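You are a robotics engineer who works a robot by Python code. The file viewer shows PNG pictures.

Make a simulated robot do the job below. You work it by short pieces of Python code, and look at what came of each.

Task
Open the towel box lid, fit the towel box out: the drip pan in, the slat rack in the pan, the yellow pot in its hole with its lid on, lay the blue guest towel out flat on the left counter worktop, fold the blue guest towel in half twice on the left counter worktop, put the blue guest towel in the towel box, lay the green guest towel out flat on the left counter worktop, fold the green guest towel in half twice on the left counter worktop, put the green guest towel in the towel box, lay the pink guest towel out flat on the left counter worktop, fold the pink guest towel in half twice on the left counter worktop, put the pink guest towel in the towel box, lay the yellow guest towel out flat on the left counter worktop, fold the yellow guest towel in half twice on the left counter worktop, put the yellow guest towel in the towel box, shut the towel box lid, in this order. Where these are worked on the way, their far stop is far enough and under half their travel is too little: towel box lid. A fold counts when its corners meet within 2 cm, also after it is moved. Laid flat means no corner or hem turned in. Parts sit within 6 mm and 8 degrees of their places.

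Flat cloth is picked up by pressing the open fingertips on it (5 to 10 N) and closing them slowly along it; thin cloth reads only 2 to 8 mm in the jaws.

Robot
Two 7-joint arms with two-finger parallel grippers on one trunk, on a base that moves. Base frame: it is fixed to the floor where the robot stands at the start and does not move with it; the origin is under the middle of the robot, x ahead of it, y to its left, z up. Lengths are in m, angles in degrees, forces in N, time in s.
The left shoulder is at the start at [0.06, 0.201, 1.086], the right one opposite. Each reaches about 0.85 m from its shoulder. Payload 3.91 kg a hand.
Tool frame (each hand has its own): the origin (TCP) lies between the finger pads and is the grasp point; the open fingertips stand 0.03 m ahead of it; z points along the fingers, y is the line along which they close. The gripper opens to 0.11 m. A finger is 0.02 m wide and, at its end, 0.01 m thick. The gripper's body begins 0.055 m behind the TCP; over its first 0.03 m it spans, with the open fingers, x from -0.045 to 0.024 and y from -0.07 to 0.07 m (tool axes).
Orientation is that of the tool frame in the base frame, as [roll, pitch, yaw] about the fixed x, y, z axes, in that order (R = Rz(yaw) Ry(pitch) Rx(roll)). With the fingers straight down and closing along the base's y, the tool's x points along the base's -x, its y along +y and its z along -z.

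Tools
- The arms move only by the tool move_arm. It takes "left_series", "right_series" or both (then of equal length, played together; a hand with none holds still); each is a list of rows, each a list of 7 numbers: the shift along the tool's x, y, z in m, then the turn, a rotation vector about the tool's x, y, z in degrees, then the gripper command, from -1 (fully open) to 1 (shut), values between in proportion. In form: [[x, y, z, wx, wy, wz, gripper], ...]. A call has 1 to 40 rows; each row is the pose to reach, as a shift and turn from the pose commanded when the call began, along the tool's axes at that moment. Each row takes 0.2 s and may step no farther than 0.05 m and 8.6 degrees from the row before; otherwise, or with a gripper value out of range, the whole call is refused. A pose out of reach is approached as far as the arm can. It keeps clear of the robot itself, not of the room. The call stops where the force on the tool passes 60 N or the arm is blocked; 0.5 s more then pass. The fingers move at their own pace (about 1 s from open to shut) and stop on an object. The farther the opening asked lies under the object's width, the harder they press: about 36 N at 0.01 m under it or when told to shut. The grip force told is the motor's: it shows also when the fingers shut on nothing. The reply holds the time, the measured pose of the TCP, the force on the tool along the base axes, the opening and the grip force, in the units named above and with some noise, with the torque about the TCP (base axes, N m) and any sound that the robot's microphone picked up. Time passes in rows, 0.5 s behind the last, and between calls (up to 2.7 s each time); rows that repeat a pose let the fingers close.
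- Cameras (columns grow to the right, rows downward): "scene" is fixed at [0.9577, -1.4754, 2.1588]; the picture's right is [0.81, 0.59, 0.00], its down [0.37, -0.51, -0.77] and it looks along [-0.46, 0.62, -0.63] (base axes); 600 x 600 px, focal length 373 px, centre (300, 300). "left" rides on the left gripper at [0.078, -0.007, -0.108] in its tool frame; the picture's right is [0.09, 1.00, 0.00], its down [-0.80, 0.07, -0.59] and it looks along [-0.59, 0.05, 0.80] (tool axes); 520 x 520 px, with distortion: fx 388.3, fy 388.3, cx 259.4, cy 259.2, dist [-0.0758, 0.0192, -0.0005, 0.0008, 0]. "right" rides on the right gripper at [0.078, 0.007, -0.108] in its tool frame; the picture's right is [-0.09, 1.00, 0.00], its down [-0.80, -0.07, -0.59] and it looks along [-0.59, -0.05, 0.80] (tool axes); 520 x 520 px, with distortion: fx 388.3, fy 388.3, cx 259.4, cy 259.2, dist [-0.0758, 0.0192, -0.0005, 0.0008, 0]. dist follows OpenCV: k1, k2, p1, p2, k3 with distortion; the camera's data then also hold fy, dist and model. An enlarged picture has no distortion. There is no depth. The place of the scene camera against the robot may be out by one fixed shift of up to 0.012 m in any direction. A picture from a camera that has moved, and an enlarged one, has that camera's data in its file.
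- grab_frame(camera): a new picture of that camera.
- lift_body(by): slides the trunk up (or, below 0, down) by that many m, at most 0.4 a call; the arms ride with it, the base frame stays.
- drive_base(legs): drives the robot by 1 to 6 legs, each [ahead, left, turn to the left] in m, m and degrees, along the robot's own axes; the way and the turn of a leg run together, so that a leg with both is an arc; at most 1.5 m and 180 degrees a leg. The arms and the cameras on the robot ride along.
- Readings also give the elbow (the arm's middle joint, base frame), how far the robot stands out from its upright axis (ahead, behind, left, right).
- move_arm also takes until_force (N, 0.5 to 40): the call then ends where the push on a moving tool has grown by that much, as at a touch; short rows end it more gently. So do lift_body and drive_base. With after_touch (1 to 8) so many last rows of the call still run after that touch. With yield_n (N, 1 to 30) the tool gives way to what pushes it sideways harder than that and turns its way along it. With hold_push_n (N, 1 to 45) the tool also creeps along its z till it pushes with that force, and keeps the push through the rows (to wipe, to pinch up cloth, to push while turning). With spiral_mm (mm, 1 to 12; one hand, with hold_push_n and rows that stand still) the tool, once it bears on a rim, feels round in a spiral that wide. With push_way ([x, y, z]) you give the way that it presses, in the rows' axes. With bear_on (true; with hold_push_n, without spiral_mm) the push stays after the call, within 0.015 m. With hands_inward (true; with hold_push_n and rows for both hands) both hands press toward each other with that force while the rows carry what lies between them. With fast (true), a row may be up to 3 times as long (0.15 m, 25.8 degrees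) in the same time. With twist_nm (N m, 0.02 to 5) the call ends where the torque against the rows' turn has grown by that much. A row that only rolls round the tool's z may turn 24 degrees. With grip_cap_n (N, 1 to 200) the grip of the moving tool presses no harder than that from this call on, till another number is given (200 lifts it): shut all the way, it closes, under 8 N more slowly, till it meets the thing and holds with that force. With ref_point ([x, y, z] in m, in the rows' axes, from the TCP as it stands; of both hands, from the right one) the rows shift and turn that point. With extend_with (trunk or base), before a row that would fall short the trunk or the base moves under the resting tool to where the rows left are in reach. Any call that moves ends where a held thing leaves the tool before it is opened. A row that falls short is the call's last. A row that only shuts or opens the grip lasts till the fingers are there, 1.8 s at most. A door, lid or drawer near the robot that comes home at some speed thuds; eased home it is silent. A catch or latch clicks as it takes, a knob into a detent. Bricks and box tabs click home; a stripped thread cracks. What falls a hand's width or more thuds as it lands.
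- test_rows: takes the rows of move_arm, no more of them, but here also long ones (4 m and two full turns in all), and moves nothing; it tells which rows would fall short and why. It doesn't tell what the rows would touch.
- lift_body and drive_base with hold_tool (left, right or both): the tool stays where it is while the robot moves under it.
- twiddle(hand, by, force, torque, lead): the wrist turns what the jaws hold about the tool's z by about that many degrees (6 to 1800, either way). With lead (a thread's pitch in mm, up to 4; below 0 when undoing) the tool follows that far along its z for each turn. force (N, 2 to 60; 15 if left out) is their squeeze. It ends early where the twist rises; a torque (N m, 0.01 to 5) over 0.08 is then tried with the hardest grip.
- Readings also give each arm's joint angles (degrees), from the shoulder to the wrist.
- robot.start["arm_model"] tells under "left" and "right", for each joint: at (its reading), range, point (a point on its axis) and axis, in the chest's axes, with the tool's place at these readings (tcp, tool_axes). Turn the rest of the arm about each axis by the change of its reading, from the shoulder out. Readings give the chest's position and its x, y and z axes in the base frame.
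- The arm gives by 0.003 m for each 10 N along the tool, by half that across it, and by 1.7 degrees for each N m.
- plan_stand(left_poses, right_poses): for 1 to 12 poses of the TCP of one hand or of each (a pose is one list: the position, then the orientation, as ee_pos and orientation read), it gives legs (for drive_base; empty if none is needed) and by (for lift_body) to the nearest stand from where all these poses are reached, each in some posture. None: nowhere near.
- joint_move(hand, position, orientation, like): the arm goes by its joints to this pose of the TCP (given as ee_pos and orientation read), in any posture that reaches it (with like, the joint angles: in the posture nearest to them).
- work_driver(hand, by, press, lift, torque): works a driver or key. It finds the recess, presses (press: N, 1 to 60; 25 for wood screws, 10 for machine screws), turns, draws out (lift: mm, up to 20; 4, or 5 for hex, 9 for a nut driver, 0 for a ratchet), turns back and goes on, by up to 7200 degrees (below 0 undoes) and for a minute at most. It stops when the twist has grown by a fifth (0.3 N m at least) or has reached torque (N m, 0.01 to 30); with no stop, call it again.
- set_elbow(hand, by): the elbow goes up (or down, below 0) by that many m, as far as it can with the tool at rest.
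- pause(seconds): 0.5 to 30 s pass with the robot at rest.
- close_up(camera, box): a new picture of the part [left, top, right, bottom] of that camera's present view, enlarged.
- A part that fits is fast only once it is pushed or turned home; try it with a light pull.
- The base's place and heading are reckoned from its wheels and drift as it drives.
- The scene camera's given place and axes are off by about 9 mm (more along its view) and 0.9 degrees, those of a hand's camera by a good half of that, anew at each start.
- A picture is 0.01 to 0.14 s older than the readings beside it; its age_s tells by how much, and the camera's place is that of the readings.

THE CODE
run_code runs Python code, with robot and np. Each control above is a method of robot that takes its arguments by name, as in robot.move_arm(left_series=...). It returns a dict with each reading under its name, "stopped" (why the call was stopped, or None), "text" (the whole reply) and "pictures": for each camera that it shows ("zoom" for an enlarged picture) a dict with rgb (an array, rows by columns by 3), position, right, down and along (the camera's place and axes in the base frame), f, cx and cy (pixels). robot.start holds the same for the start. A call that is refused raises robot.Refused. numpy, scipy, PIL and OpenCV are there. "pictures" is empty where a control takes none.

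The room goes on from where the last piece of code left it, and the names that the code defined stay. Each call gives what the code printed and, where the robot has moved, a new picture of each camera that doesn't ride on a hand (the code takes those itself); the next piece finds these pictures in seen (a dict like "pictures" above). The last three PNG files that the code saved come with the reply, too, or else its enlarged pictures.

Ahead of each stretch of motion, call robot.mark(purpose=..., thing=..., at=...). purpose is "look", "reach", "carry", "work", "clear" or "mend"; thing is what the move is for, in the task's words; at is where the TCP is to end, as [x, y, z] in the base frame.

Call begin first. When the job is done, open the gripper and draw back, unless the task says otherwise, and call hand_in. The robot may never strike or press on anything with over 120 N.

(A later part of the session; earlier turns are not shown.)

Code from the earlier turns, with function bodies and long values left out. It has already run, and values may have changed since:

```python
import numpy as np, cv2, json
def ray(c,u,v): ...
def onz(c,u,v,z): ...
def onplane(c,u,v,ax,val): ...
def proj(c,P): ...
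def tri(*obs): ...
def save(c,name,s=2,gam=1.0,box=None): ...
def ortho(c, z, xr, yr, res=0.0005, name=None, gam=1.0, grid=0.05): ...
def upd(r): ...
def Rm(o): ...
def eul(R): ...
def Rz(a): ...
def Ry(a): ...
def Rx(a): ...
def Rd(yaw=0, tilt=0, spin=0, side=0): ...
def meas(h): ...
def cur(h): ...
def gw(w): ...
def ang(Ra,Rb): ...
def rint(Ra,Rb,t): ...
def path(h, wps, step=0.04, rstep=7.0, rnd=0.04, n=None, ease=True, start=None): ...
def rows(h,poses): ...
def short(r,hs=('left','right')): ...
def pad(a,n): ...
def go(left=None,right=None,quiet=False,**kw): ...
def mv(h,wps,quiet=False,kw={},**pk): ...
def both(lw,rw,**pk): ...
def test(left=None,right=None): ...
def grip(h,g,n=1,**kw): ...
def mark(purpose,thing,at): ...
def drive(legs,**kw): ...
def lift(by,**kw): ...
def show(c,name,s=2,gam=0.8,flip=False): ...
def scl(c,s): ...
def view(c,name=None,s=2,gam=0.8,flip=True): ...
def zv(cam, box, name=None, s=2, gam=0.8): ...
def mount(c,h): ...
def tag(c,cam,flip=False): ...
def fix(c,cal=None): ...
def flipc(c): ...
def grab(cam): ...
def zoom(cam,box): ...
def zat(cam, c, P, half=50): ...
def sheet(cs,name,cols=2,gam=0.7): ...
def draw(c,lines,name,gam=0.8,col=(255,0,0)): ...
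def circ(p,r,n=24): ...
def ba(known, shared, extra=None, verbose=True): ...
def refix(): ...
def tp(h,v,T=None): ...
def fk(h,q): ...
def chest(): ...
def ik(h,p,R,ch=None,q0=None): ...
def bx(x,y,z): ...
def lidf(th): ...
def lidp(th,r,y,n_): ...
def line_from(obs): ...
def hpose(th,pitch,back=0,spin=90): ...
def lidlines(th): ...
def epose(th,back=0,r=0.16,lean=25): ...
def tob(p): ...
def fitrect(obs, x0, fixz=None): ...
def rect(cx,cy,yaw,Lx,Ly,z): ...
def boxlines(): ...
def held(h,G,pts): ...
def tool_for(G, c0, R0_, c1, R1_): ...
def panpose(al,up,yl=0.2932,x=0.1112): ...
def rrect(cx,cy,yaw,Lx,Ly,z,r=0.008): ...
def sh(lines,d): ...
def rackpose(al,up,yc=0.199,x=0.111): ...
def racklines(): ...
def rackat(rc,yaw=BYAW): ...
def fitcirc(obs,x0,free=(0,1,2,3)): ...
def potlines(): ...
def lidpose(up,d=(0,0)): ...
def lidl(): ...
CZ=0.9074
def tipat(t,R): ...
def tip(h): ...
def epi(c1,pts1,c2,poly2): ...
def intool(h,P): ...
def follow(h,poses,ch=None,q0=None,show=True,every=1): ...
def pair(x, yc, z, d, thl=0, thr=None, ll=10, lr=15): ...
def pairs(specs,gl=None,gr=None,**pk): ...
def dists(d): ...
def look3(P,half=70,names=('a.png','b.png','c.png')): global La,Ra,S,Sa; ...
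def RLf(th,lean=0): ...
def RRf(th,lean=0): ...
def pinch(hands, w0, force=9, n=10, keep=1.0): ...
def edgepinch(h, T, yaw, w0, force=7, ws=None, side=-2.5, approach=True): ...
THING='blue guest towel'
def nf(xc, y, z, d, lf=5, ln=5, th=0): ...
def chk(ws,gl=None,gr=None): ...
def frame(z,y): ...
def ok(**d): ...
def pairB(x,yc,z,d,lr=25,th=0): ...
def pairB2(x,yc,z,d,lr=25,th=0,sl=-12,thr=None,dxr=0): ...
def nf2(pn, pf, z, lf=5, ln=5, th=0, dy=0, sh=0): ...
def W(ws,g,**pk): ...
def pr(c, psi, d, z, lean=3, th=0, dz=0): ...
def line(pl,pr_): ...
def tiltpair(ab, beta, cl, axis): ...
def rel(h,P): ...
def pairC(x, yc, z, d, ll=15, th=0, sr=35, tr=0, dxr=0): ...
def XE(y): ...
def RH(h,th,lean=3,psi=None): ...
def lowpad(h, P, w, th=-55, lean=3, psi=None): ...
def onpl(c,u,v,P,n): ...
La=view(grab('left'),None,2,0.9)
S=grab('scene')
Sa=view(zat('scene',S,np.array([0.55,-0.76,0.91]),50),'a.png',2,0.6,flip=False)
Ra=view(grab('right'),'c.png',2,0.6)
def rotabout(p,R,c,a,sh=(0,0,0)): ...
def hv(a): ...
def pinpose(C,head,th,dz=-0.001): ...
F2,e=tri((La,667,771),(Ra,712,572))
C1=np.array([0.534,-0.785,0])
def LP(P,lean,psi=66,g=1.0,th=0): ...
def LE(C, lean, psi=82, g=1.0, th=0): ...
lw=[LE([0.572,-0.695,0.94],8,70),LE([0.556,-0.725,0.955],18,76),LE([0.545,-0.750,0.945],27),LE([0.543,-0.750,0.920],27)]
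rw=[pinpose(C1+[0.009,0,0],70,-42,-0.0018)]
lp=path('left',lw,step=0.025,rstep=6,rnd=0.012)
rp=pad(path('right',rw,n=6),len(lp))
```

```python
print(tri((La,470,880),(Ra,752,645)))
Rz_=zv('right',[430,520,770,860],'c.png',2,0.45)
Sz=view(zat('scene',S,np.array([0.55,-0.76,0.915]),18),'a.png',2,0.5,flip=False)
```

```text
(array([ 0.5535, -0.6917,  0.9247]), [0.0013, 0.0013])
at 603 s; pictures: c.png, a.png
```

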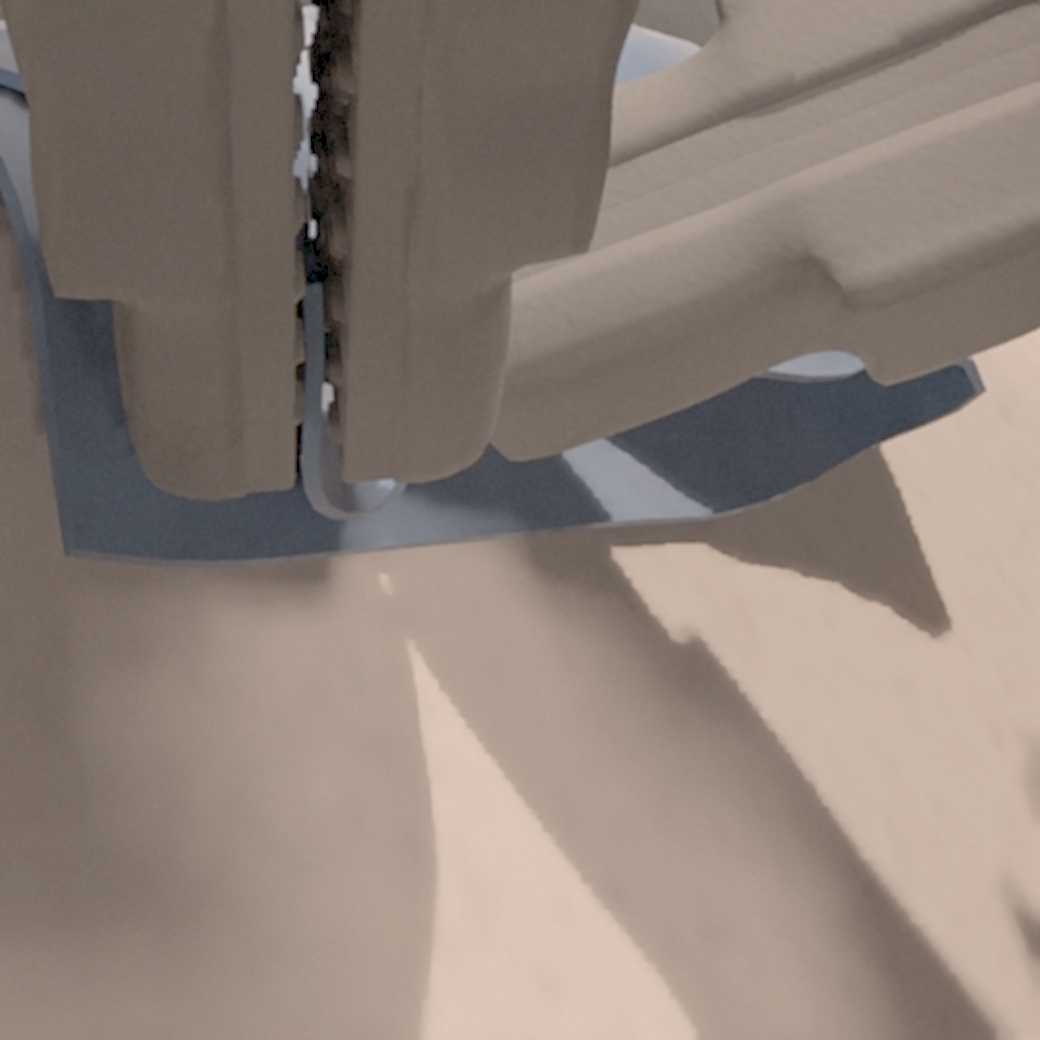

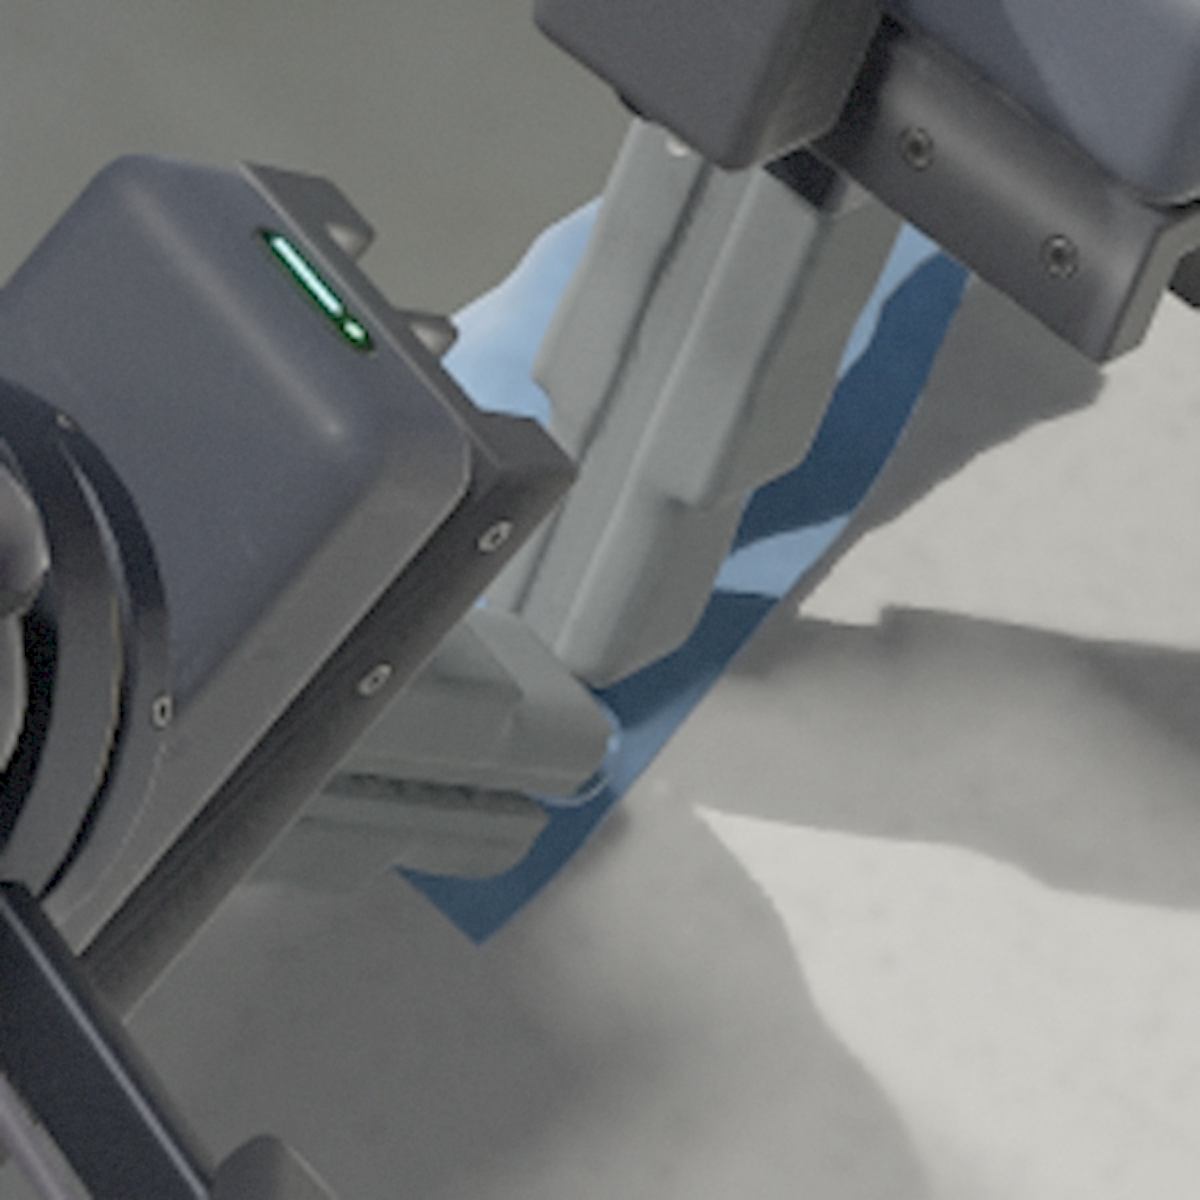

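```python
lw=[LE([0.543,-0.735,0.9120],27),LE([0.544,-0.712,0.9122],25)]
mark('mend',THING,lw[-1][0]); go(left=path('left',lw,step=0.008,rnd=0))
look3(np.array([0.57,-0.73,0.91]),40)
Rz_=zv('right',[430,480,830,880],'c.png',2,0.45)
```

```text
t=604.4 stop=None
 l p=[0.5444, -0.7089, 0.9438] o=[179.9, 25.0, 82.0] F=[-1.0, -1.3, 1.9] M=[-0.02, -0.09, 0.05] w=0.0000 gf=27.5 q=[-4.2, 58.2, 33.1, 84.3, -31.2, 46.9, -49.9]
  >> left joints allow a turn about the tool's z of: [140.0, -280.0]
at 606 s; pictures: scene, a.png, b.png, c.png
```

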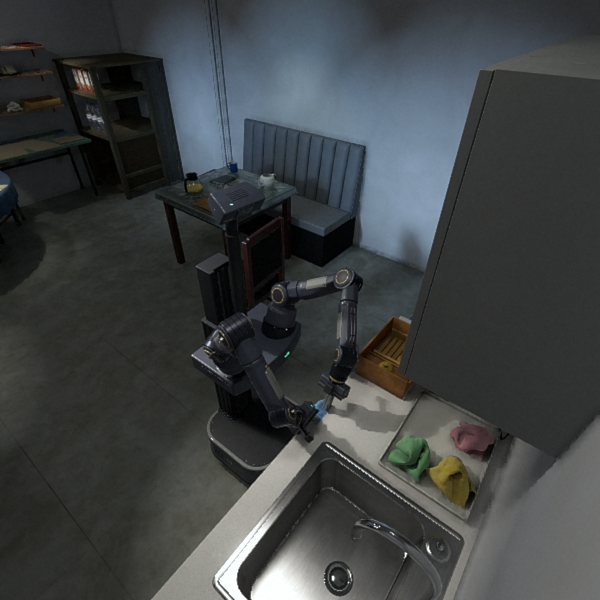

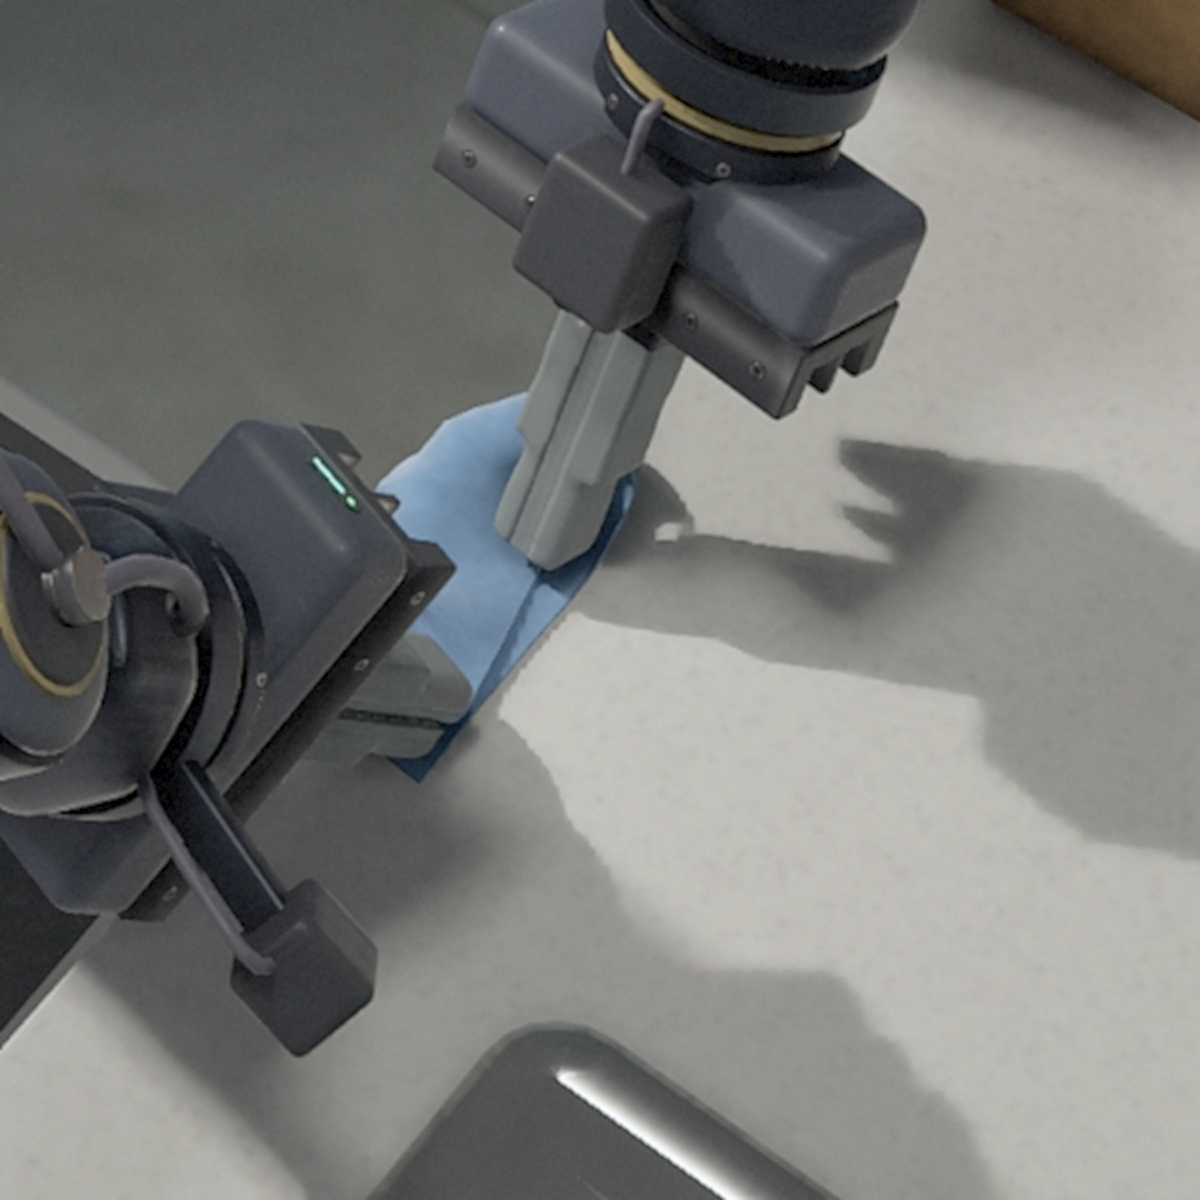

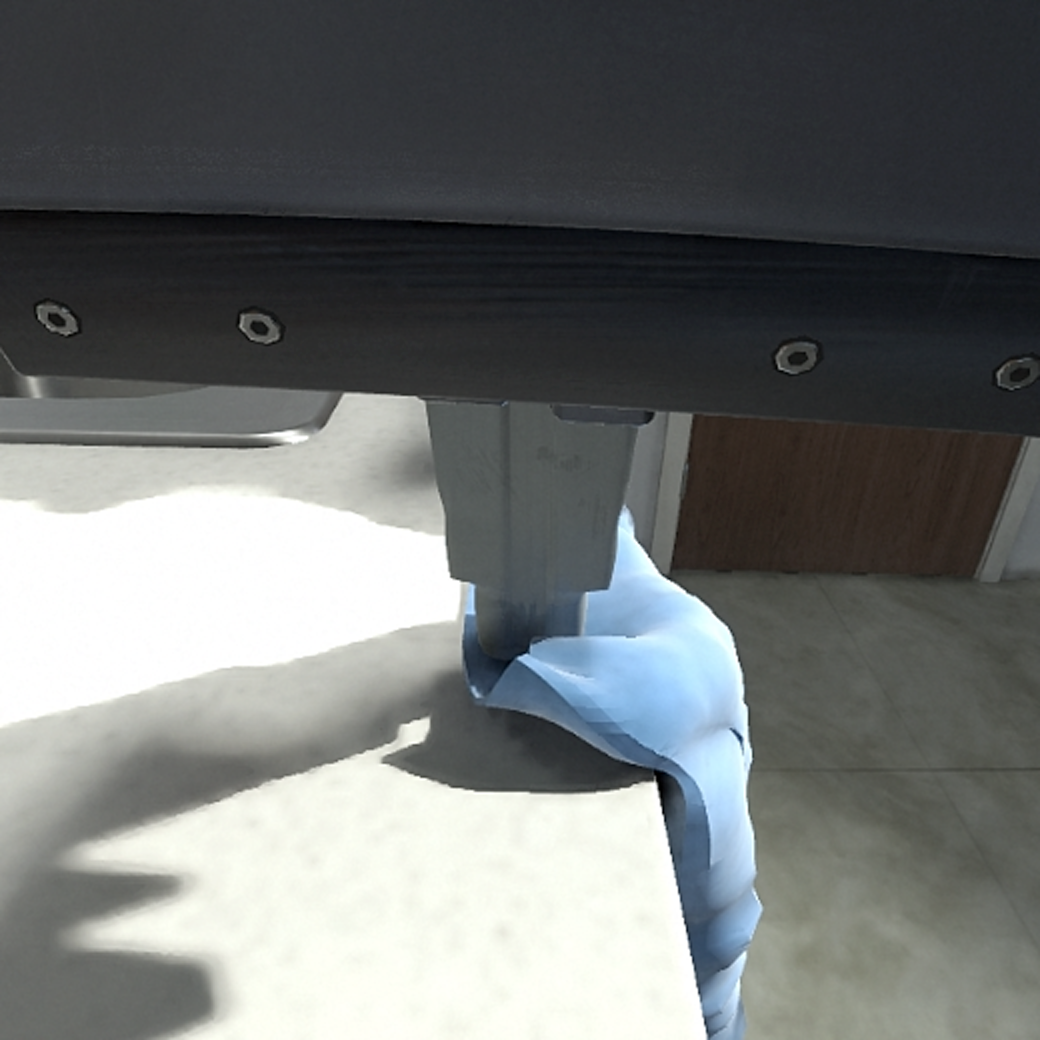

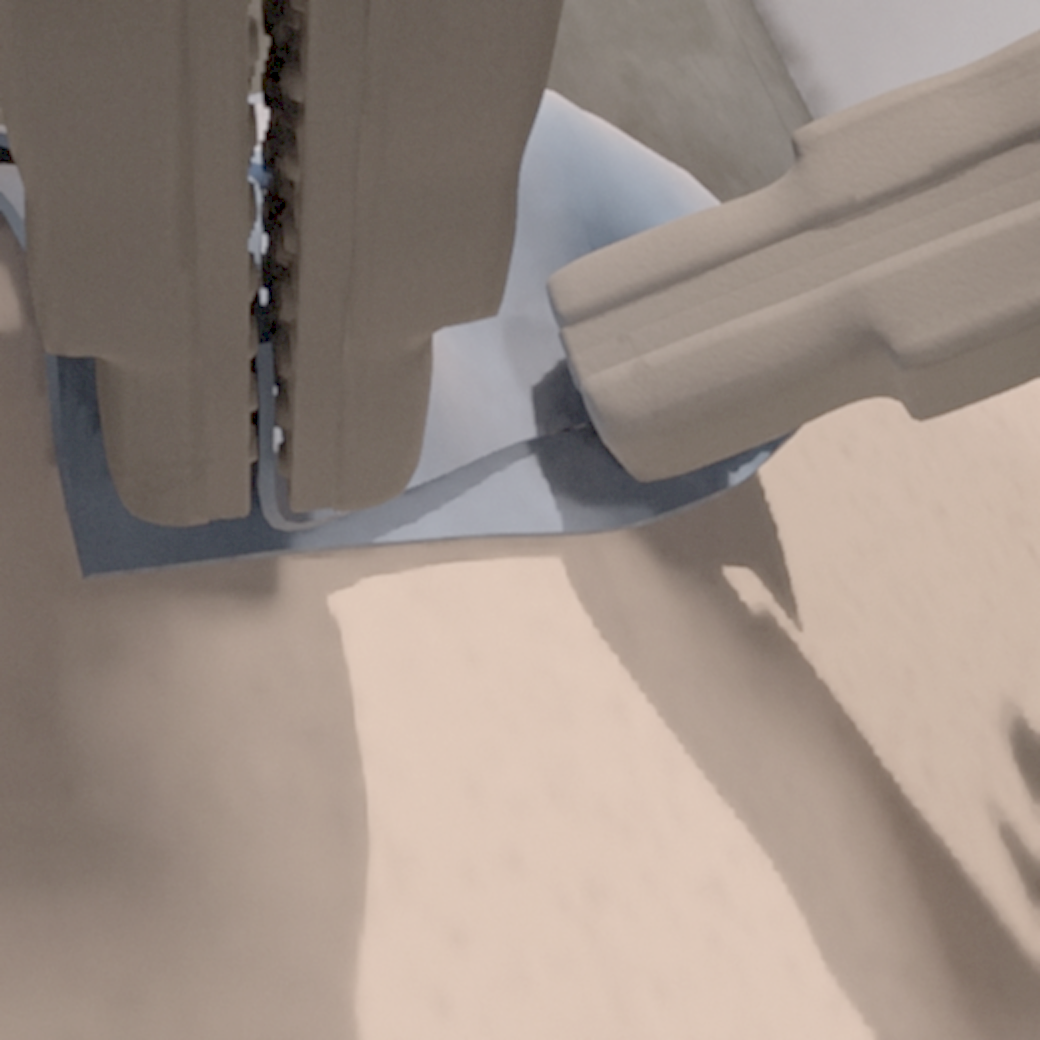

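```python
C2=C1+[0.009,0,0]
def dragpair(dx,dy,hd,dzl=0,dzr=0):
    return LE([0.544+dx,-0.712+dy,0.9113+dzl],25),pinpose(C2+[dx,dy,0],hd,-42,-0.0016+dzr)
ws=[dragpair(0.002,0,70),dragpair(0.095,0.012,74)]
d=both([w[0] for w in ws],[w[1] for w in ws],step=0.012,rnd=0)
if ok(**d):
    mark('mend',THING,ws[-1][0][0]); go(**d)
    look3(np.array([0.58,-0.73,0.91]),55)
```

```text
every row is in reach
t=608.3 stop=None
 l p=[0.6393, -0.6965, 0.9437] o=[-180.0, 25.3, 82.0] F=[-1.2, -1.4, 3.8] M=[-0.1, -0.08, 0.05] w=0.0000 gf=28.1 q=[-3.9, 67.9, 33.9, 59.7, -29.6, 60.8, -61.7]
 r p=[0.635, -0.786, 0.9409] o=[-137.9, 2.4, -14.1] F=[-0.4, 1.4, -0.1] M=[0.03, 0.04, -0.01] w=0.0018 gf=35.9 q=[-2.8, 50.3, -20.8, 77.6, -134.5, -60.3, -24.3]
  >> left joints allow a turn about the tool's z of: [120.0, -270.0] | right joints allow a turn about the tool's z of: [200.0, -160.0]
at 608 s; pictures: scene, a.png, b.png, c.png
```

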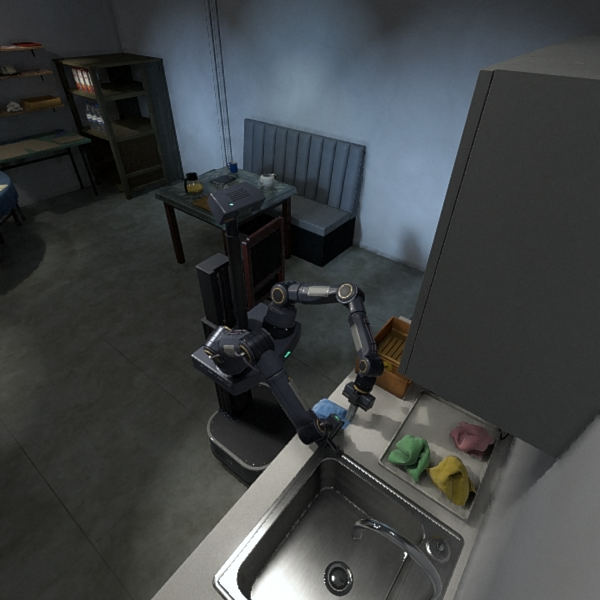

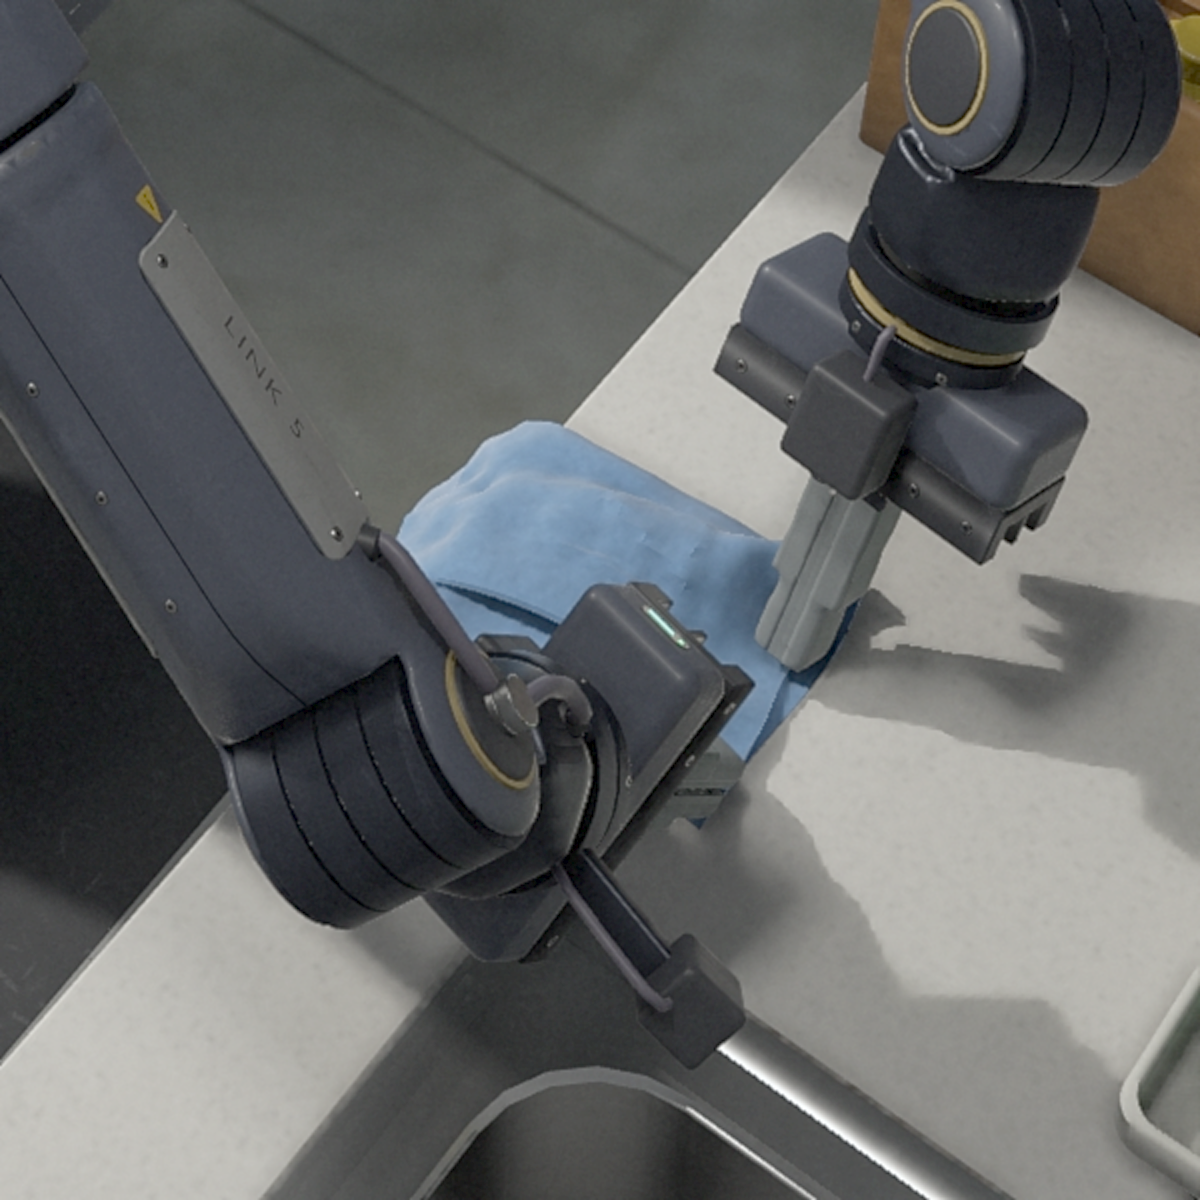

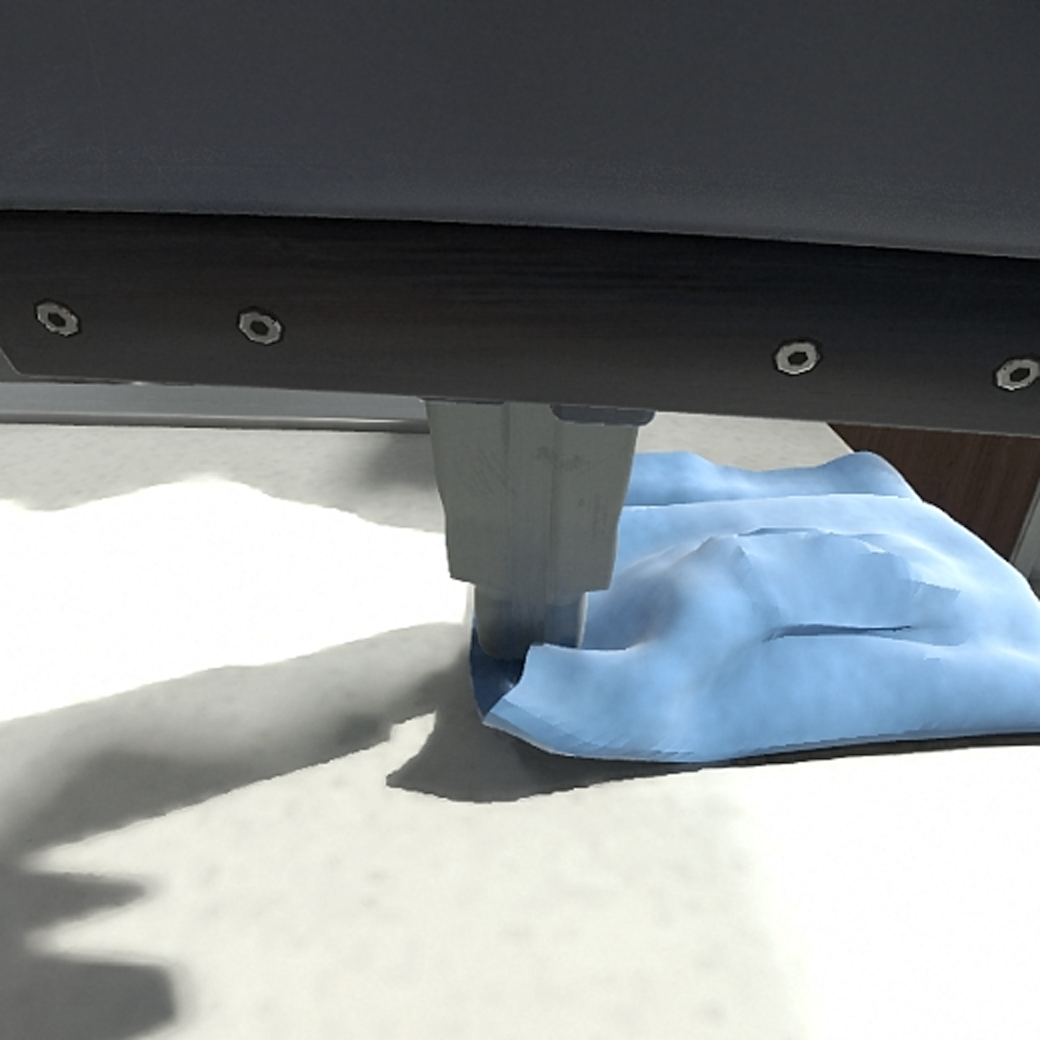

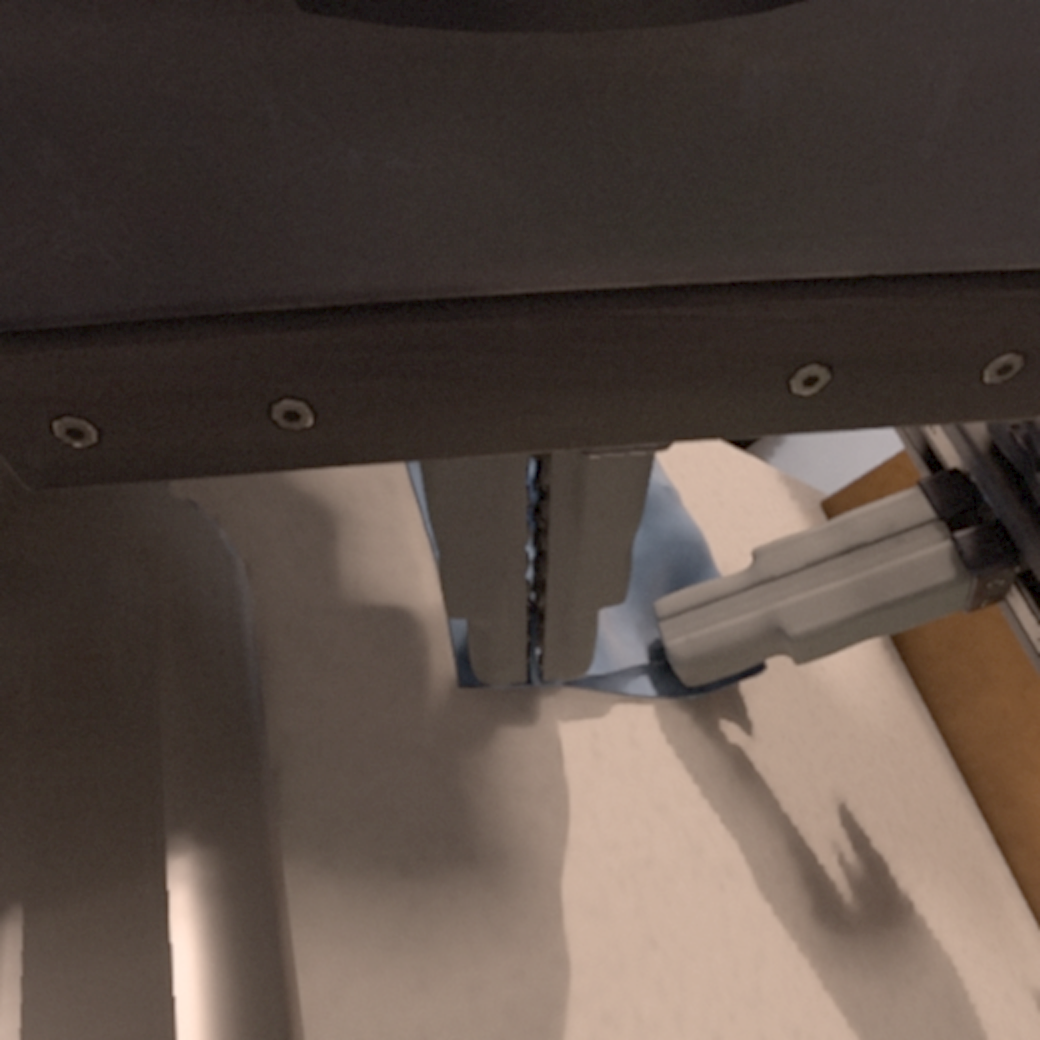

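```python
ws=[dragpair(0.096,0.012,74,0,-0.0008),dragpair(0.172,0.028,76,-0.0002,-0.0013)]
d=both([w[0] for w in ws],[w[1] for w in ws],step=0.012,rnd=0)
if ok(**d):
    mark('mend',THING,ws[-1][0][0]); go(**d)
    look3(np.array([0.60,-0.72,0.91]),55)
```

```text
every row is in reach
t=610.5 stop=None
 l p=[0.7166, -0.6801, 0.9436] o=[180.0, 25.2, 82.0] F=[-1.3, -1.3, 3.8] M=[-0.01, -0.09, 0.07] w=0.0000 gf=28.0 q=[-8.2, 80.2, 33.9, 27.6, -28.6, 77.0, -73.3]
 r p=[0.7123, -0.7695, 0.9403] o=[-138.0, 2.5, -12.6] F=[-0.3, 1.1, 2.1] M=[0.08, 0.04, 0.01] w=0.0018 gf=36.2 q=[-2.4, 63.2, -21.4, 52.3, -135.4, -69.9, -14.2]
  >> left joints allow a turn about the tool's z of: [100.0, -250.0] | right joints allow a turn about the tool's z of: [190.0, -170.0]
at 610 s; pictures: scene, a.png, b.png, c.png
```

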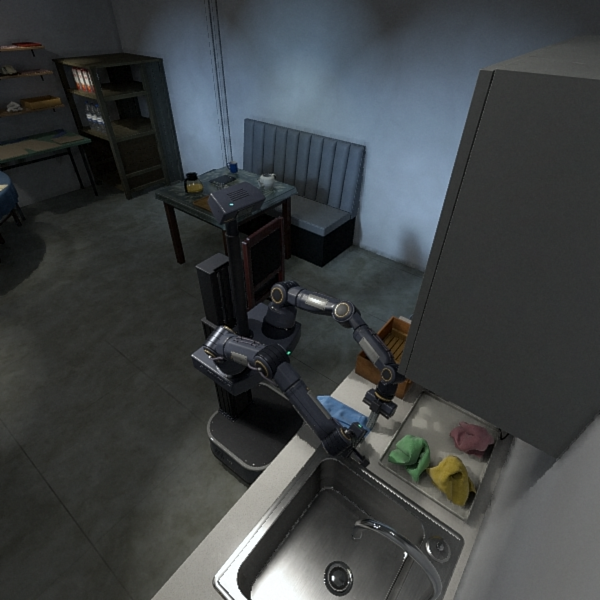

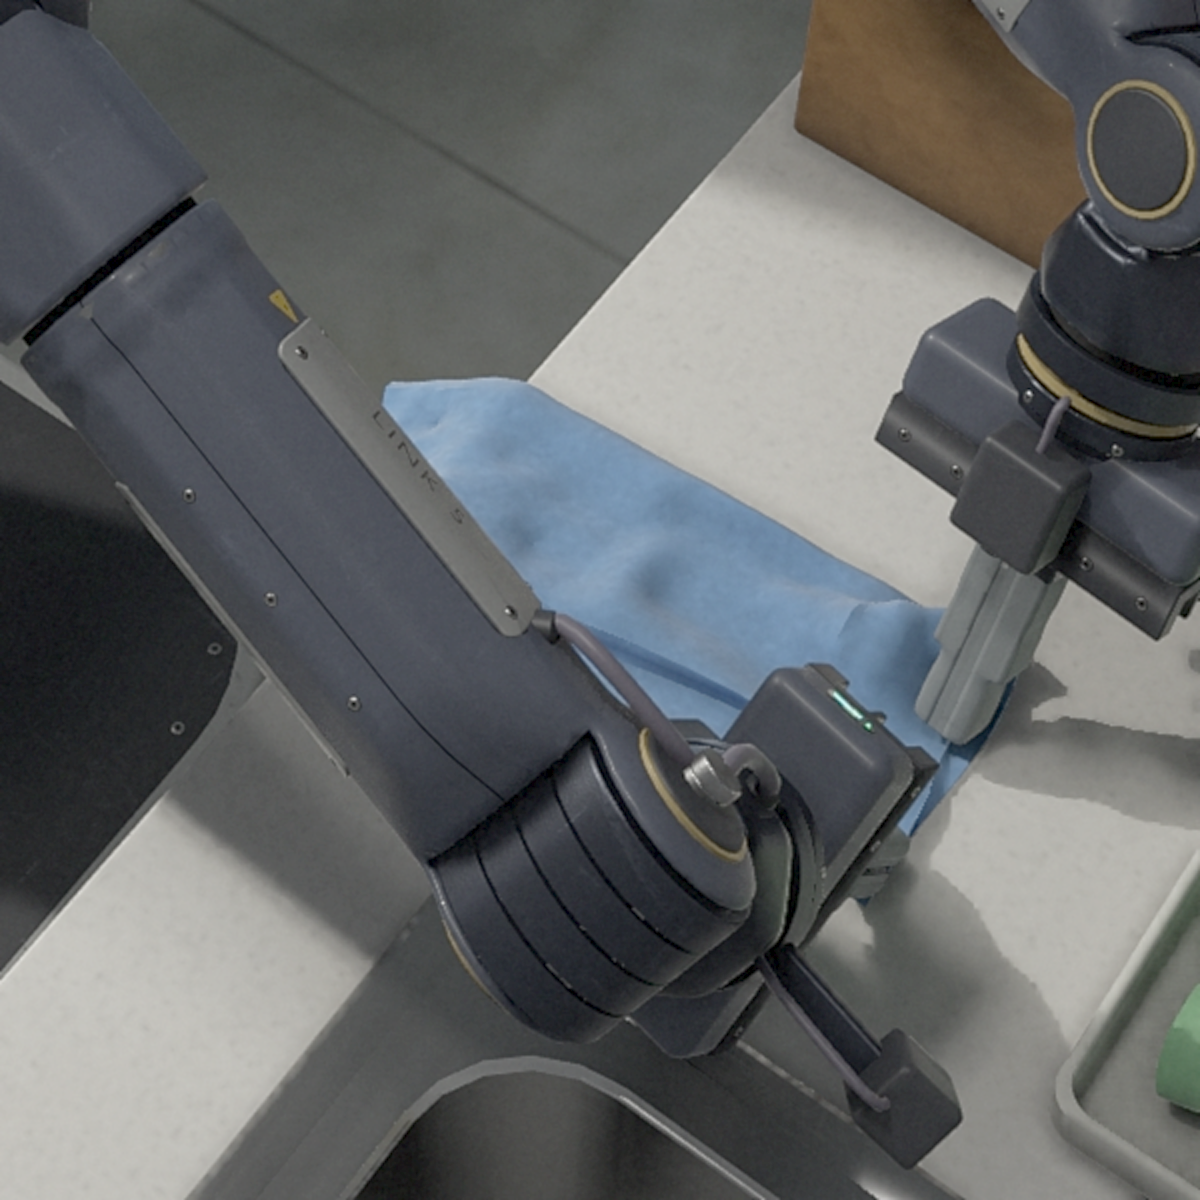

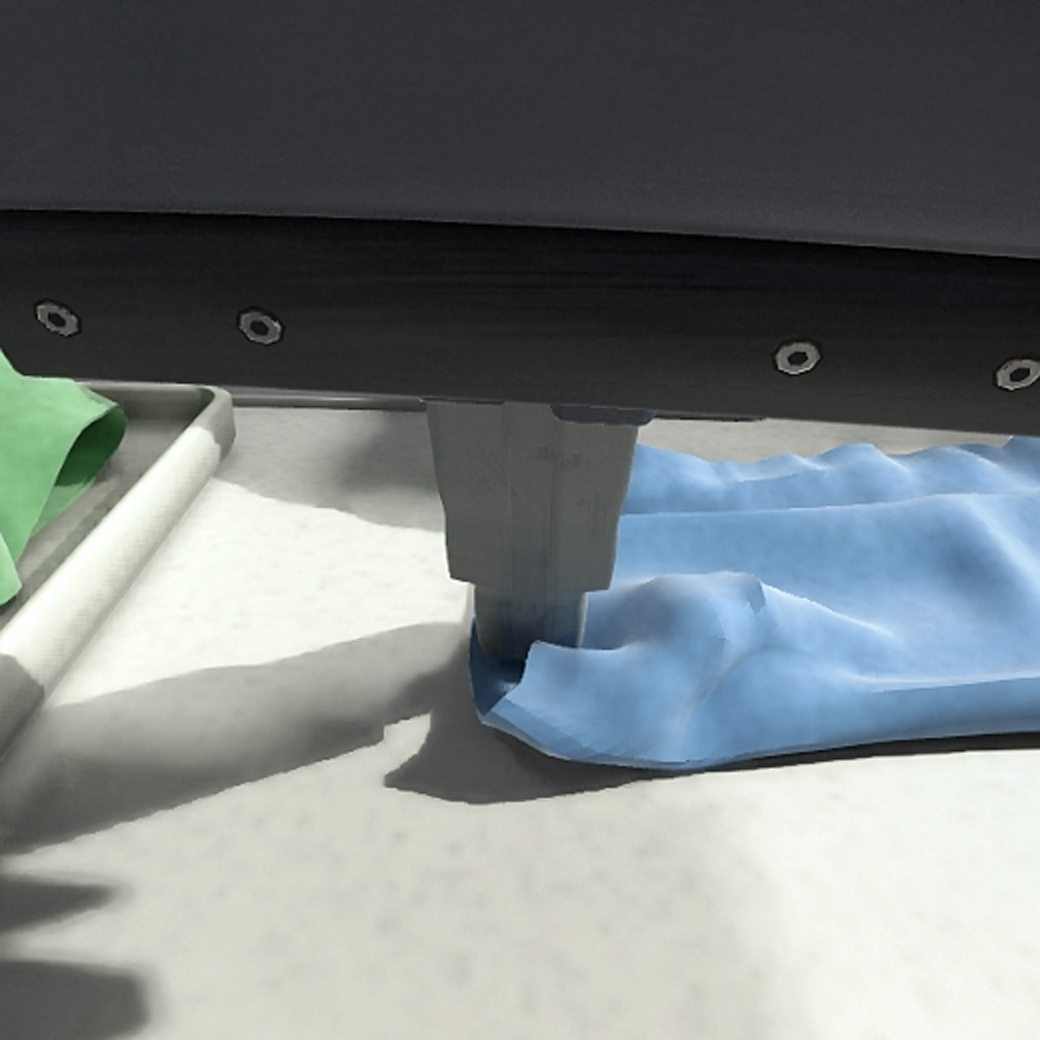

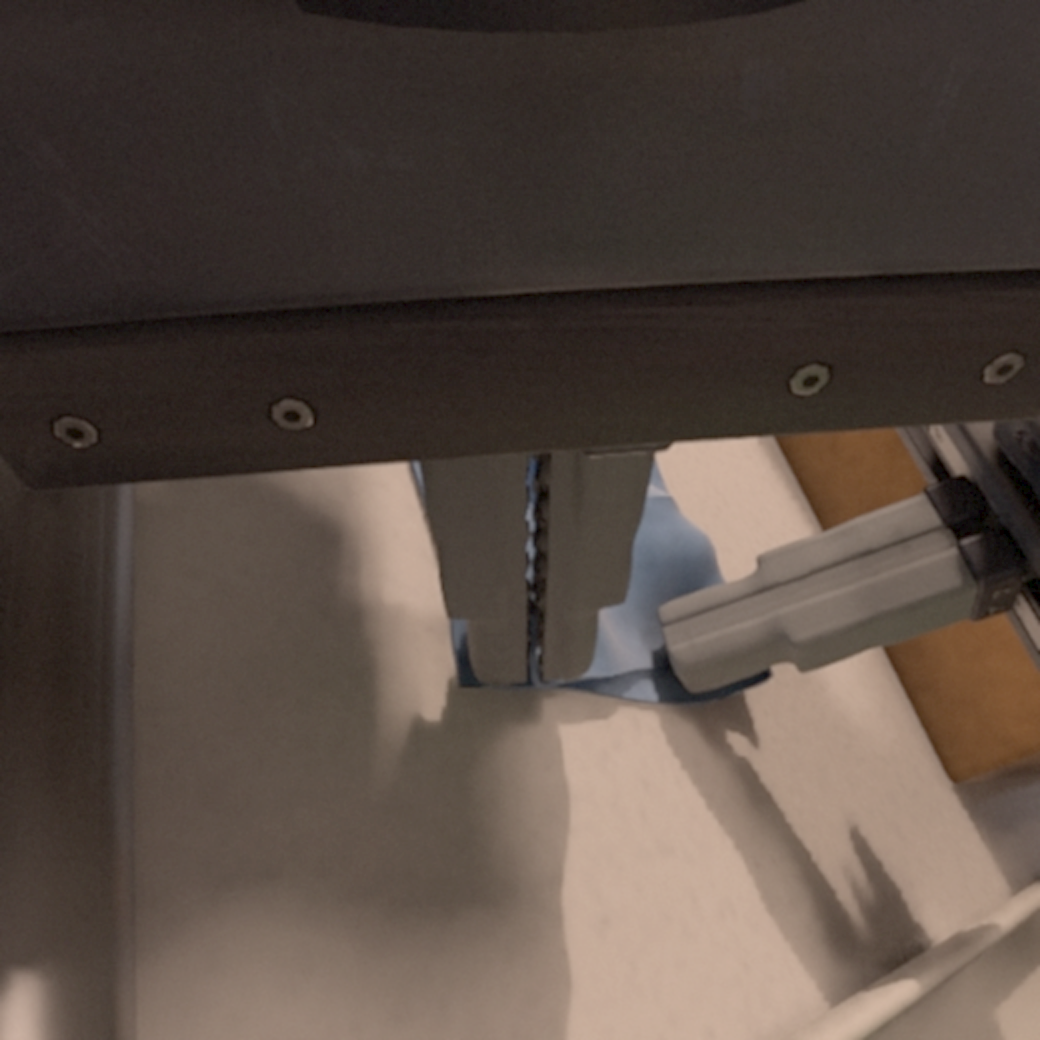

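```python
print(tri((La,482,722),(Ra,770,675)))
p,R=meas('left'); print(tip('left')+0.01*R[:,0])
Lz=zv('left',[420,560,720,860],'b.png',2,0.9)
Rz_=zv('right',[600,560,840,800],'c.png',2,0.45)
Sz=view(zat('scene',S,np.array([0.71,-0.68,0.915]),18),'a.png',2,0.5,flip=False)
```

```text
(array([ 0.7248, -0.6566,  0.9228]), [0.0013, 0.0013])
[ 0.7161 -0.6838  0.9122]
at 610 s; pictures: b.png, c.png, a.png
```

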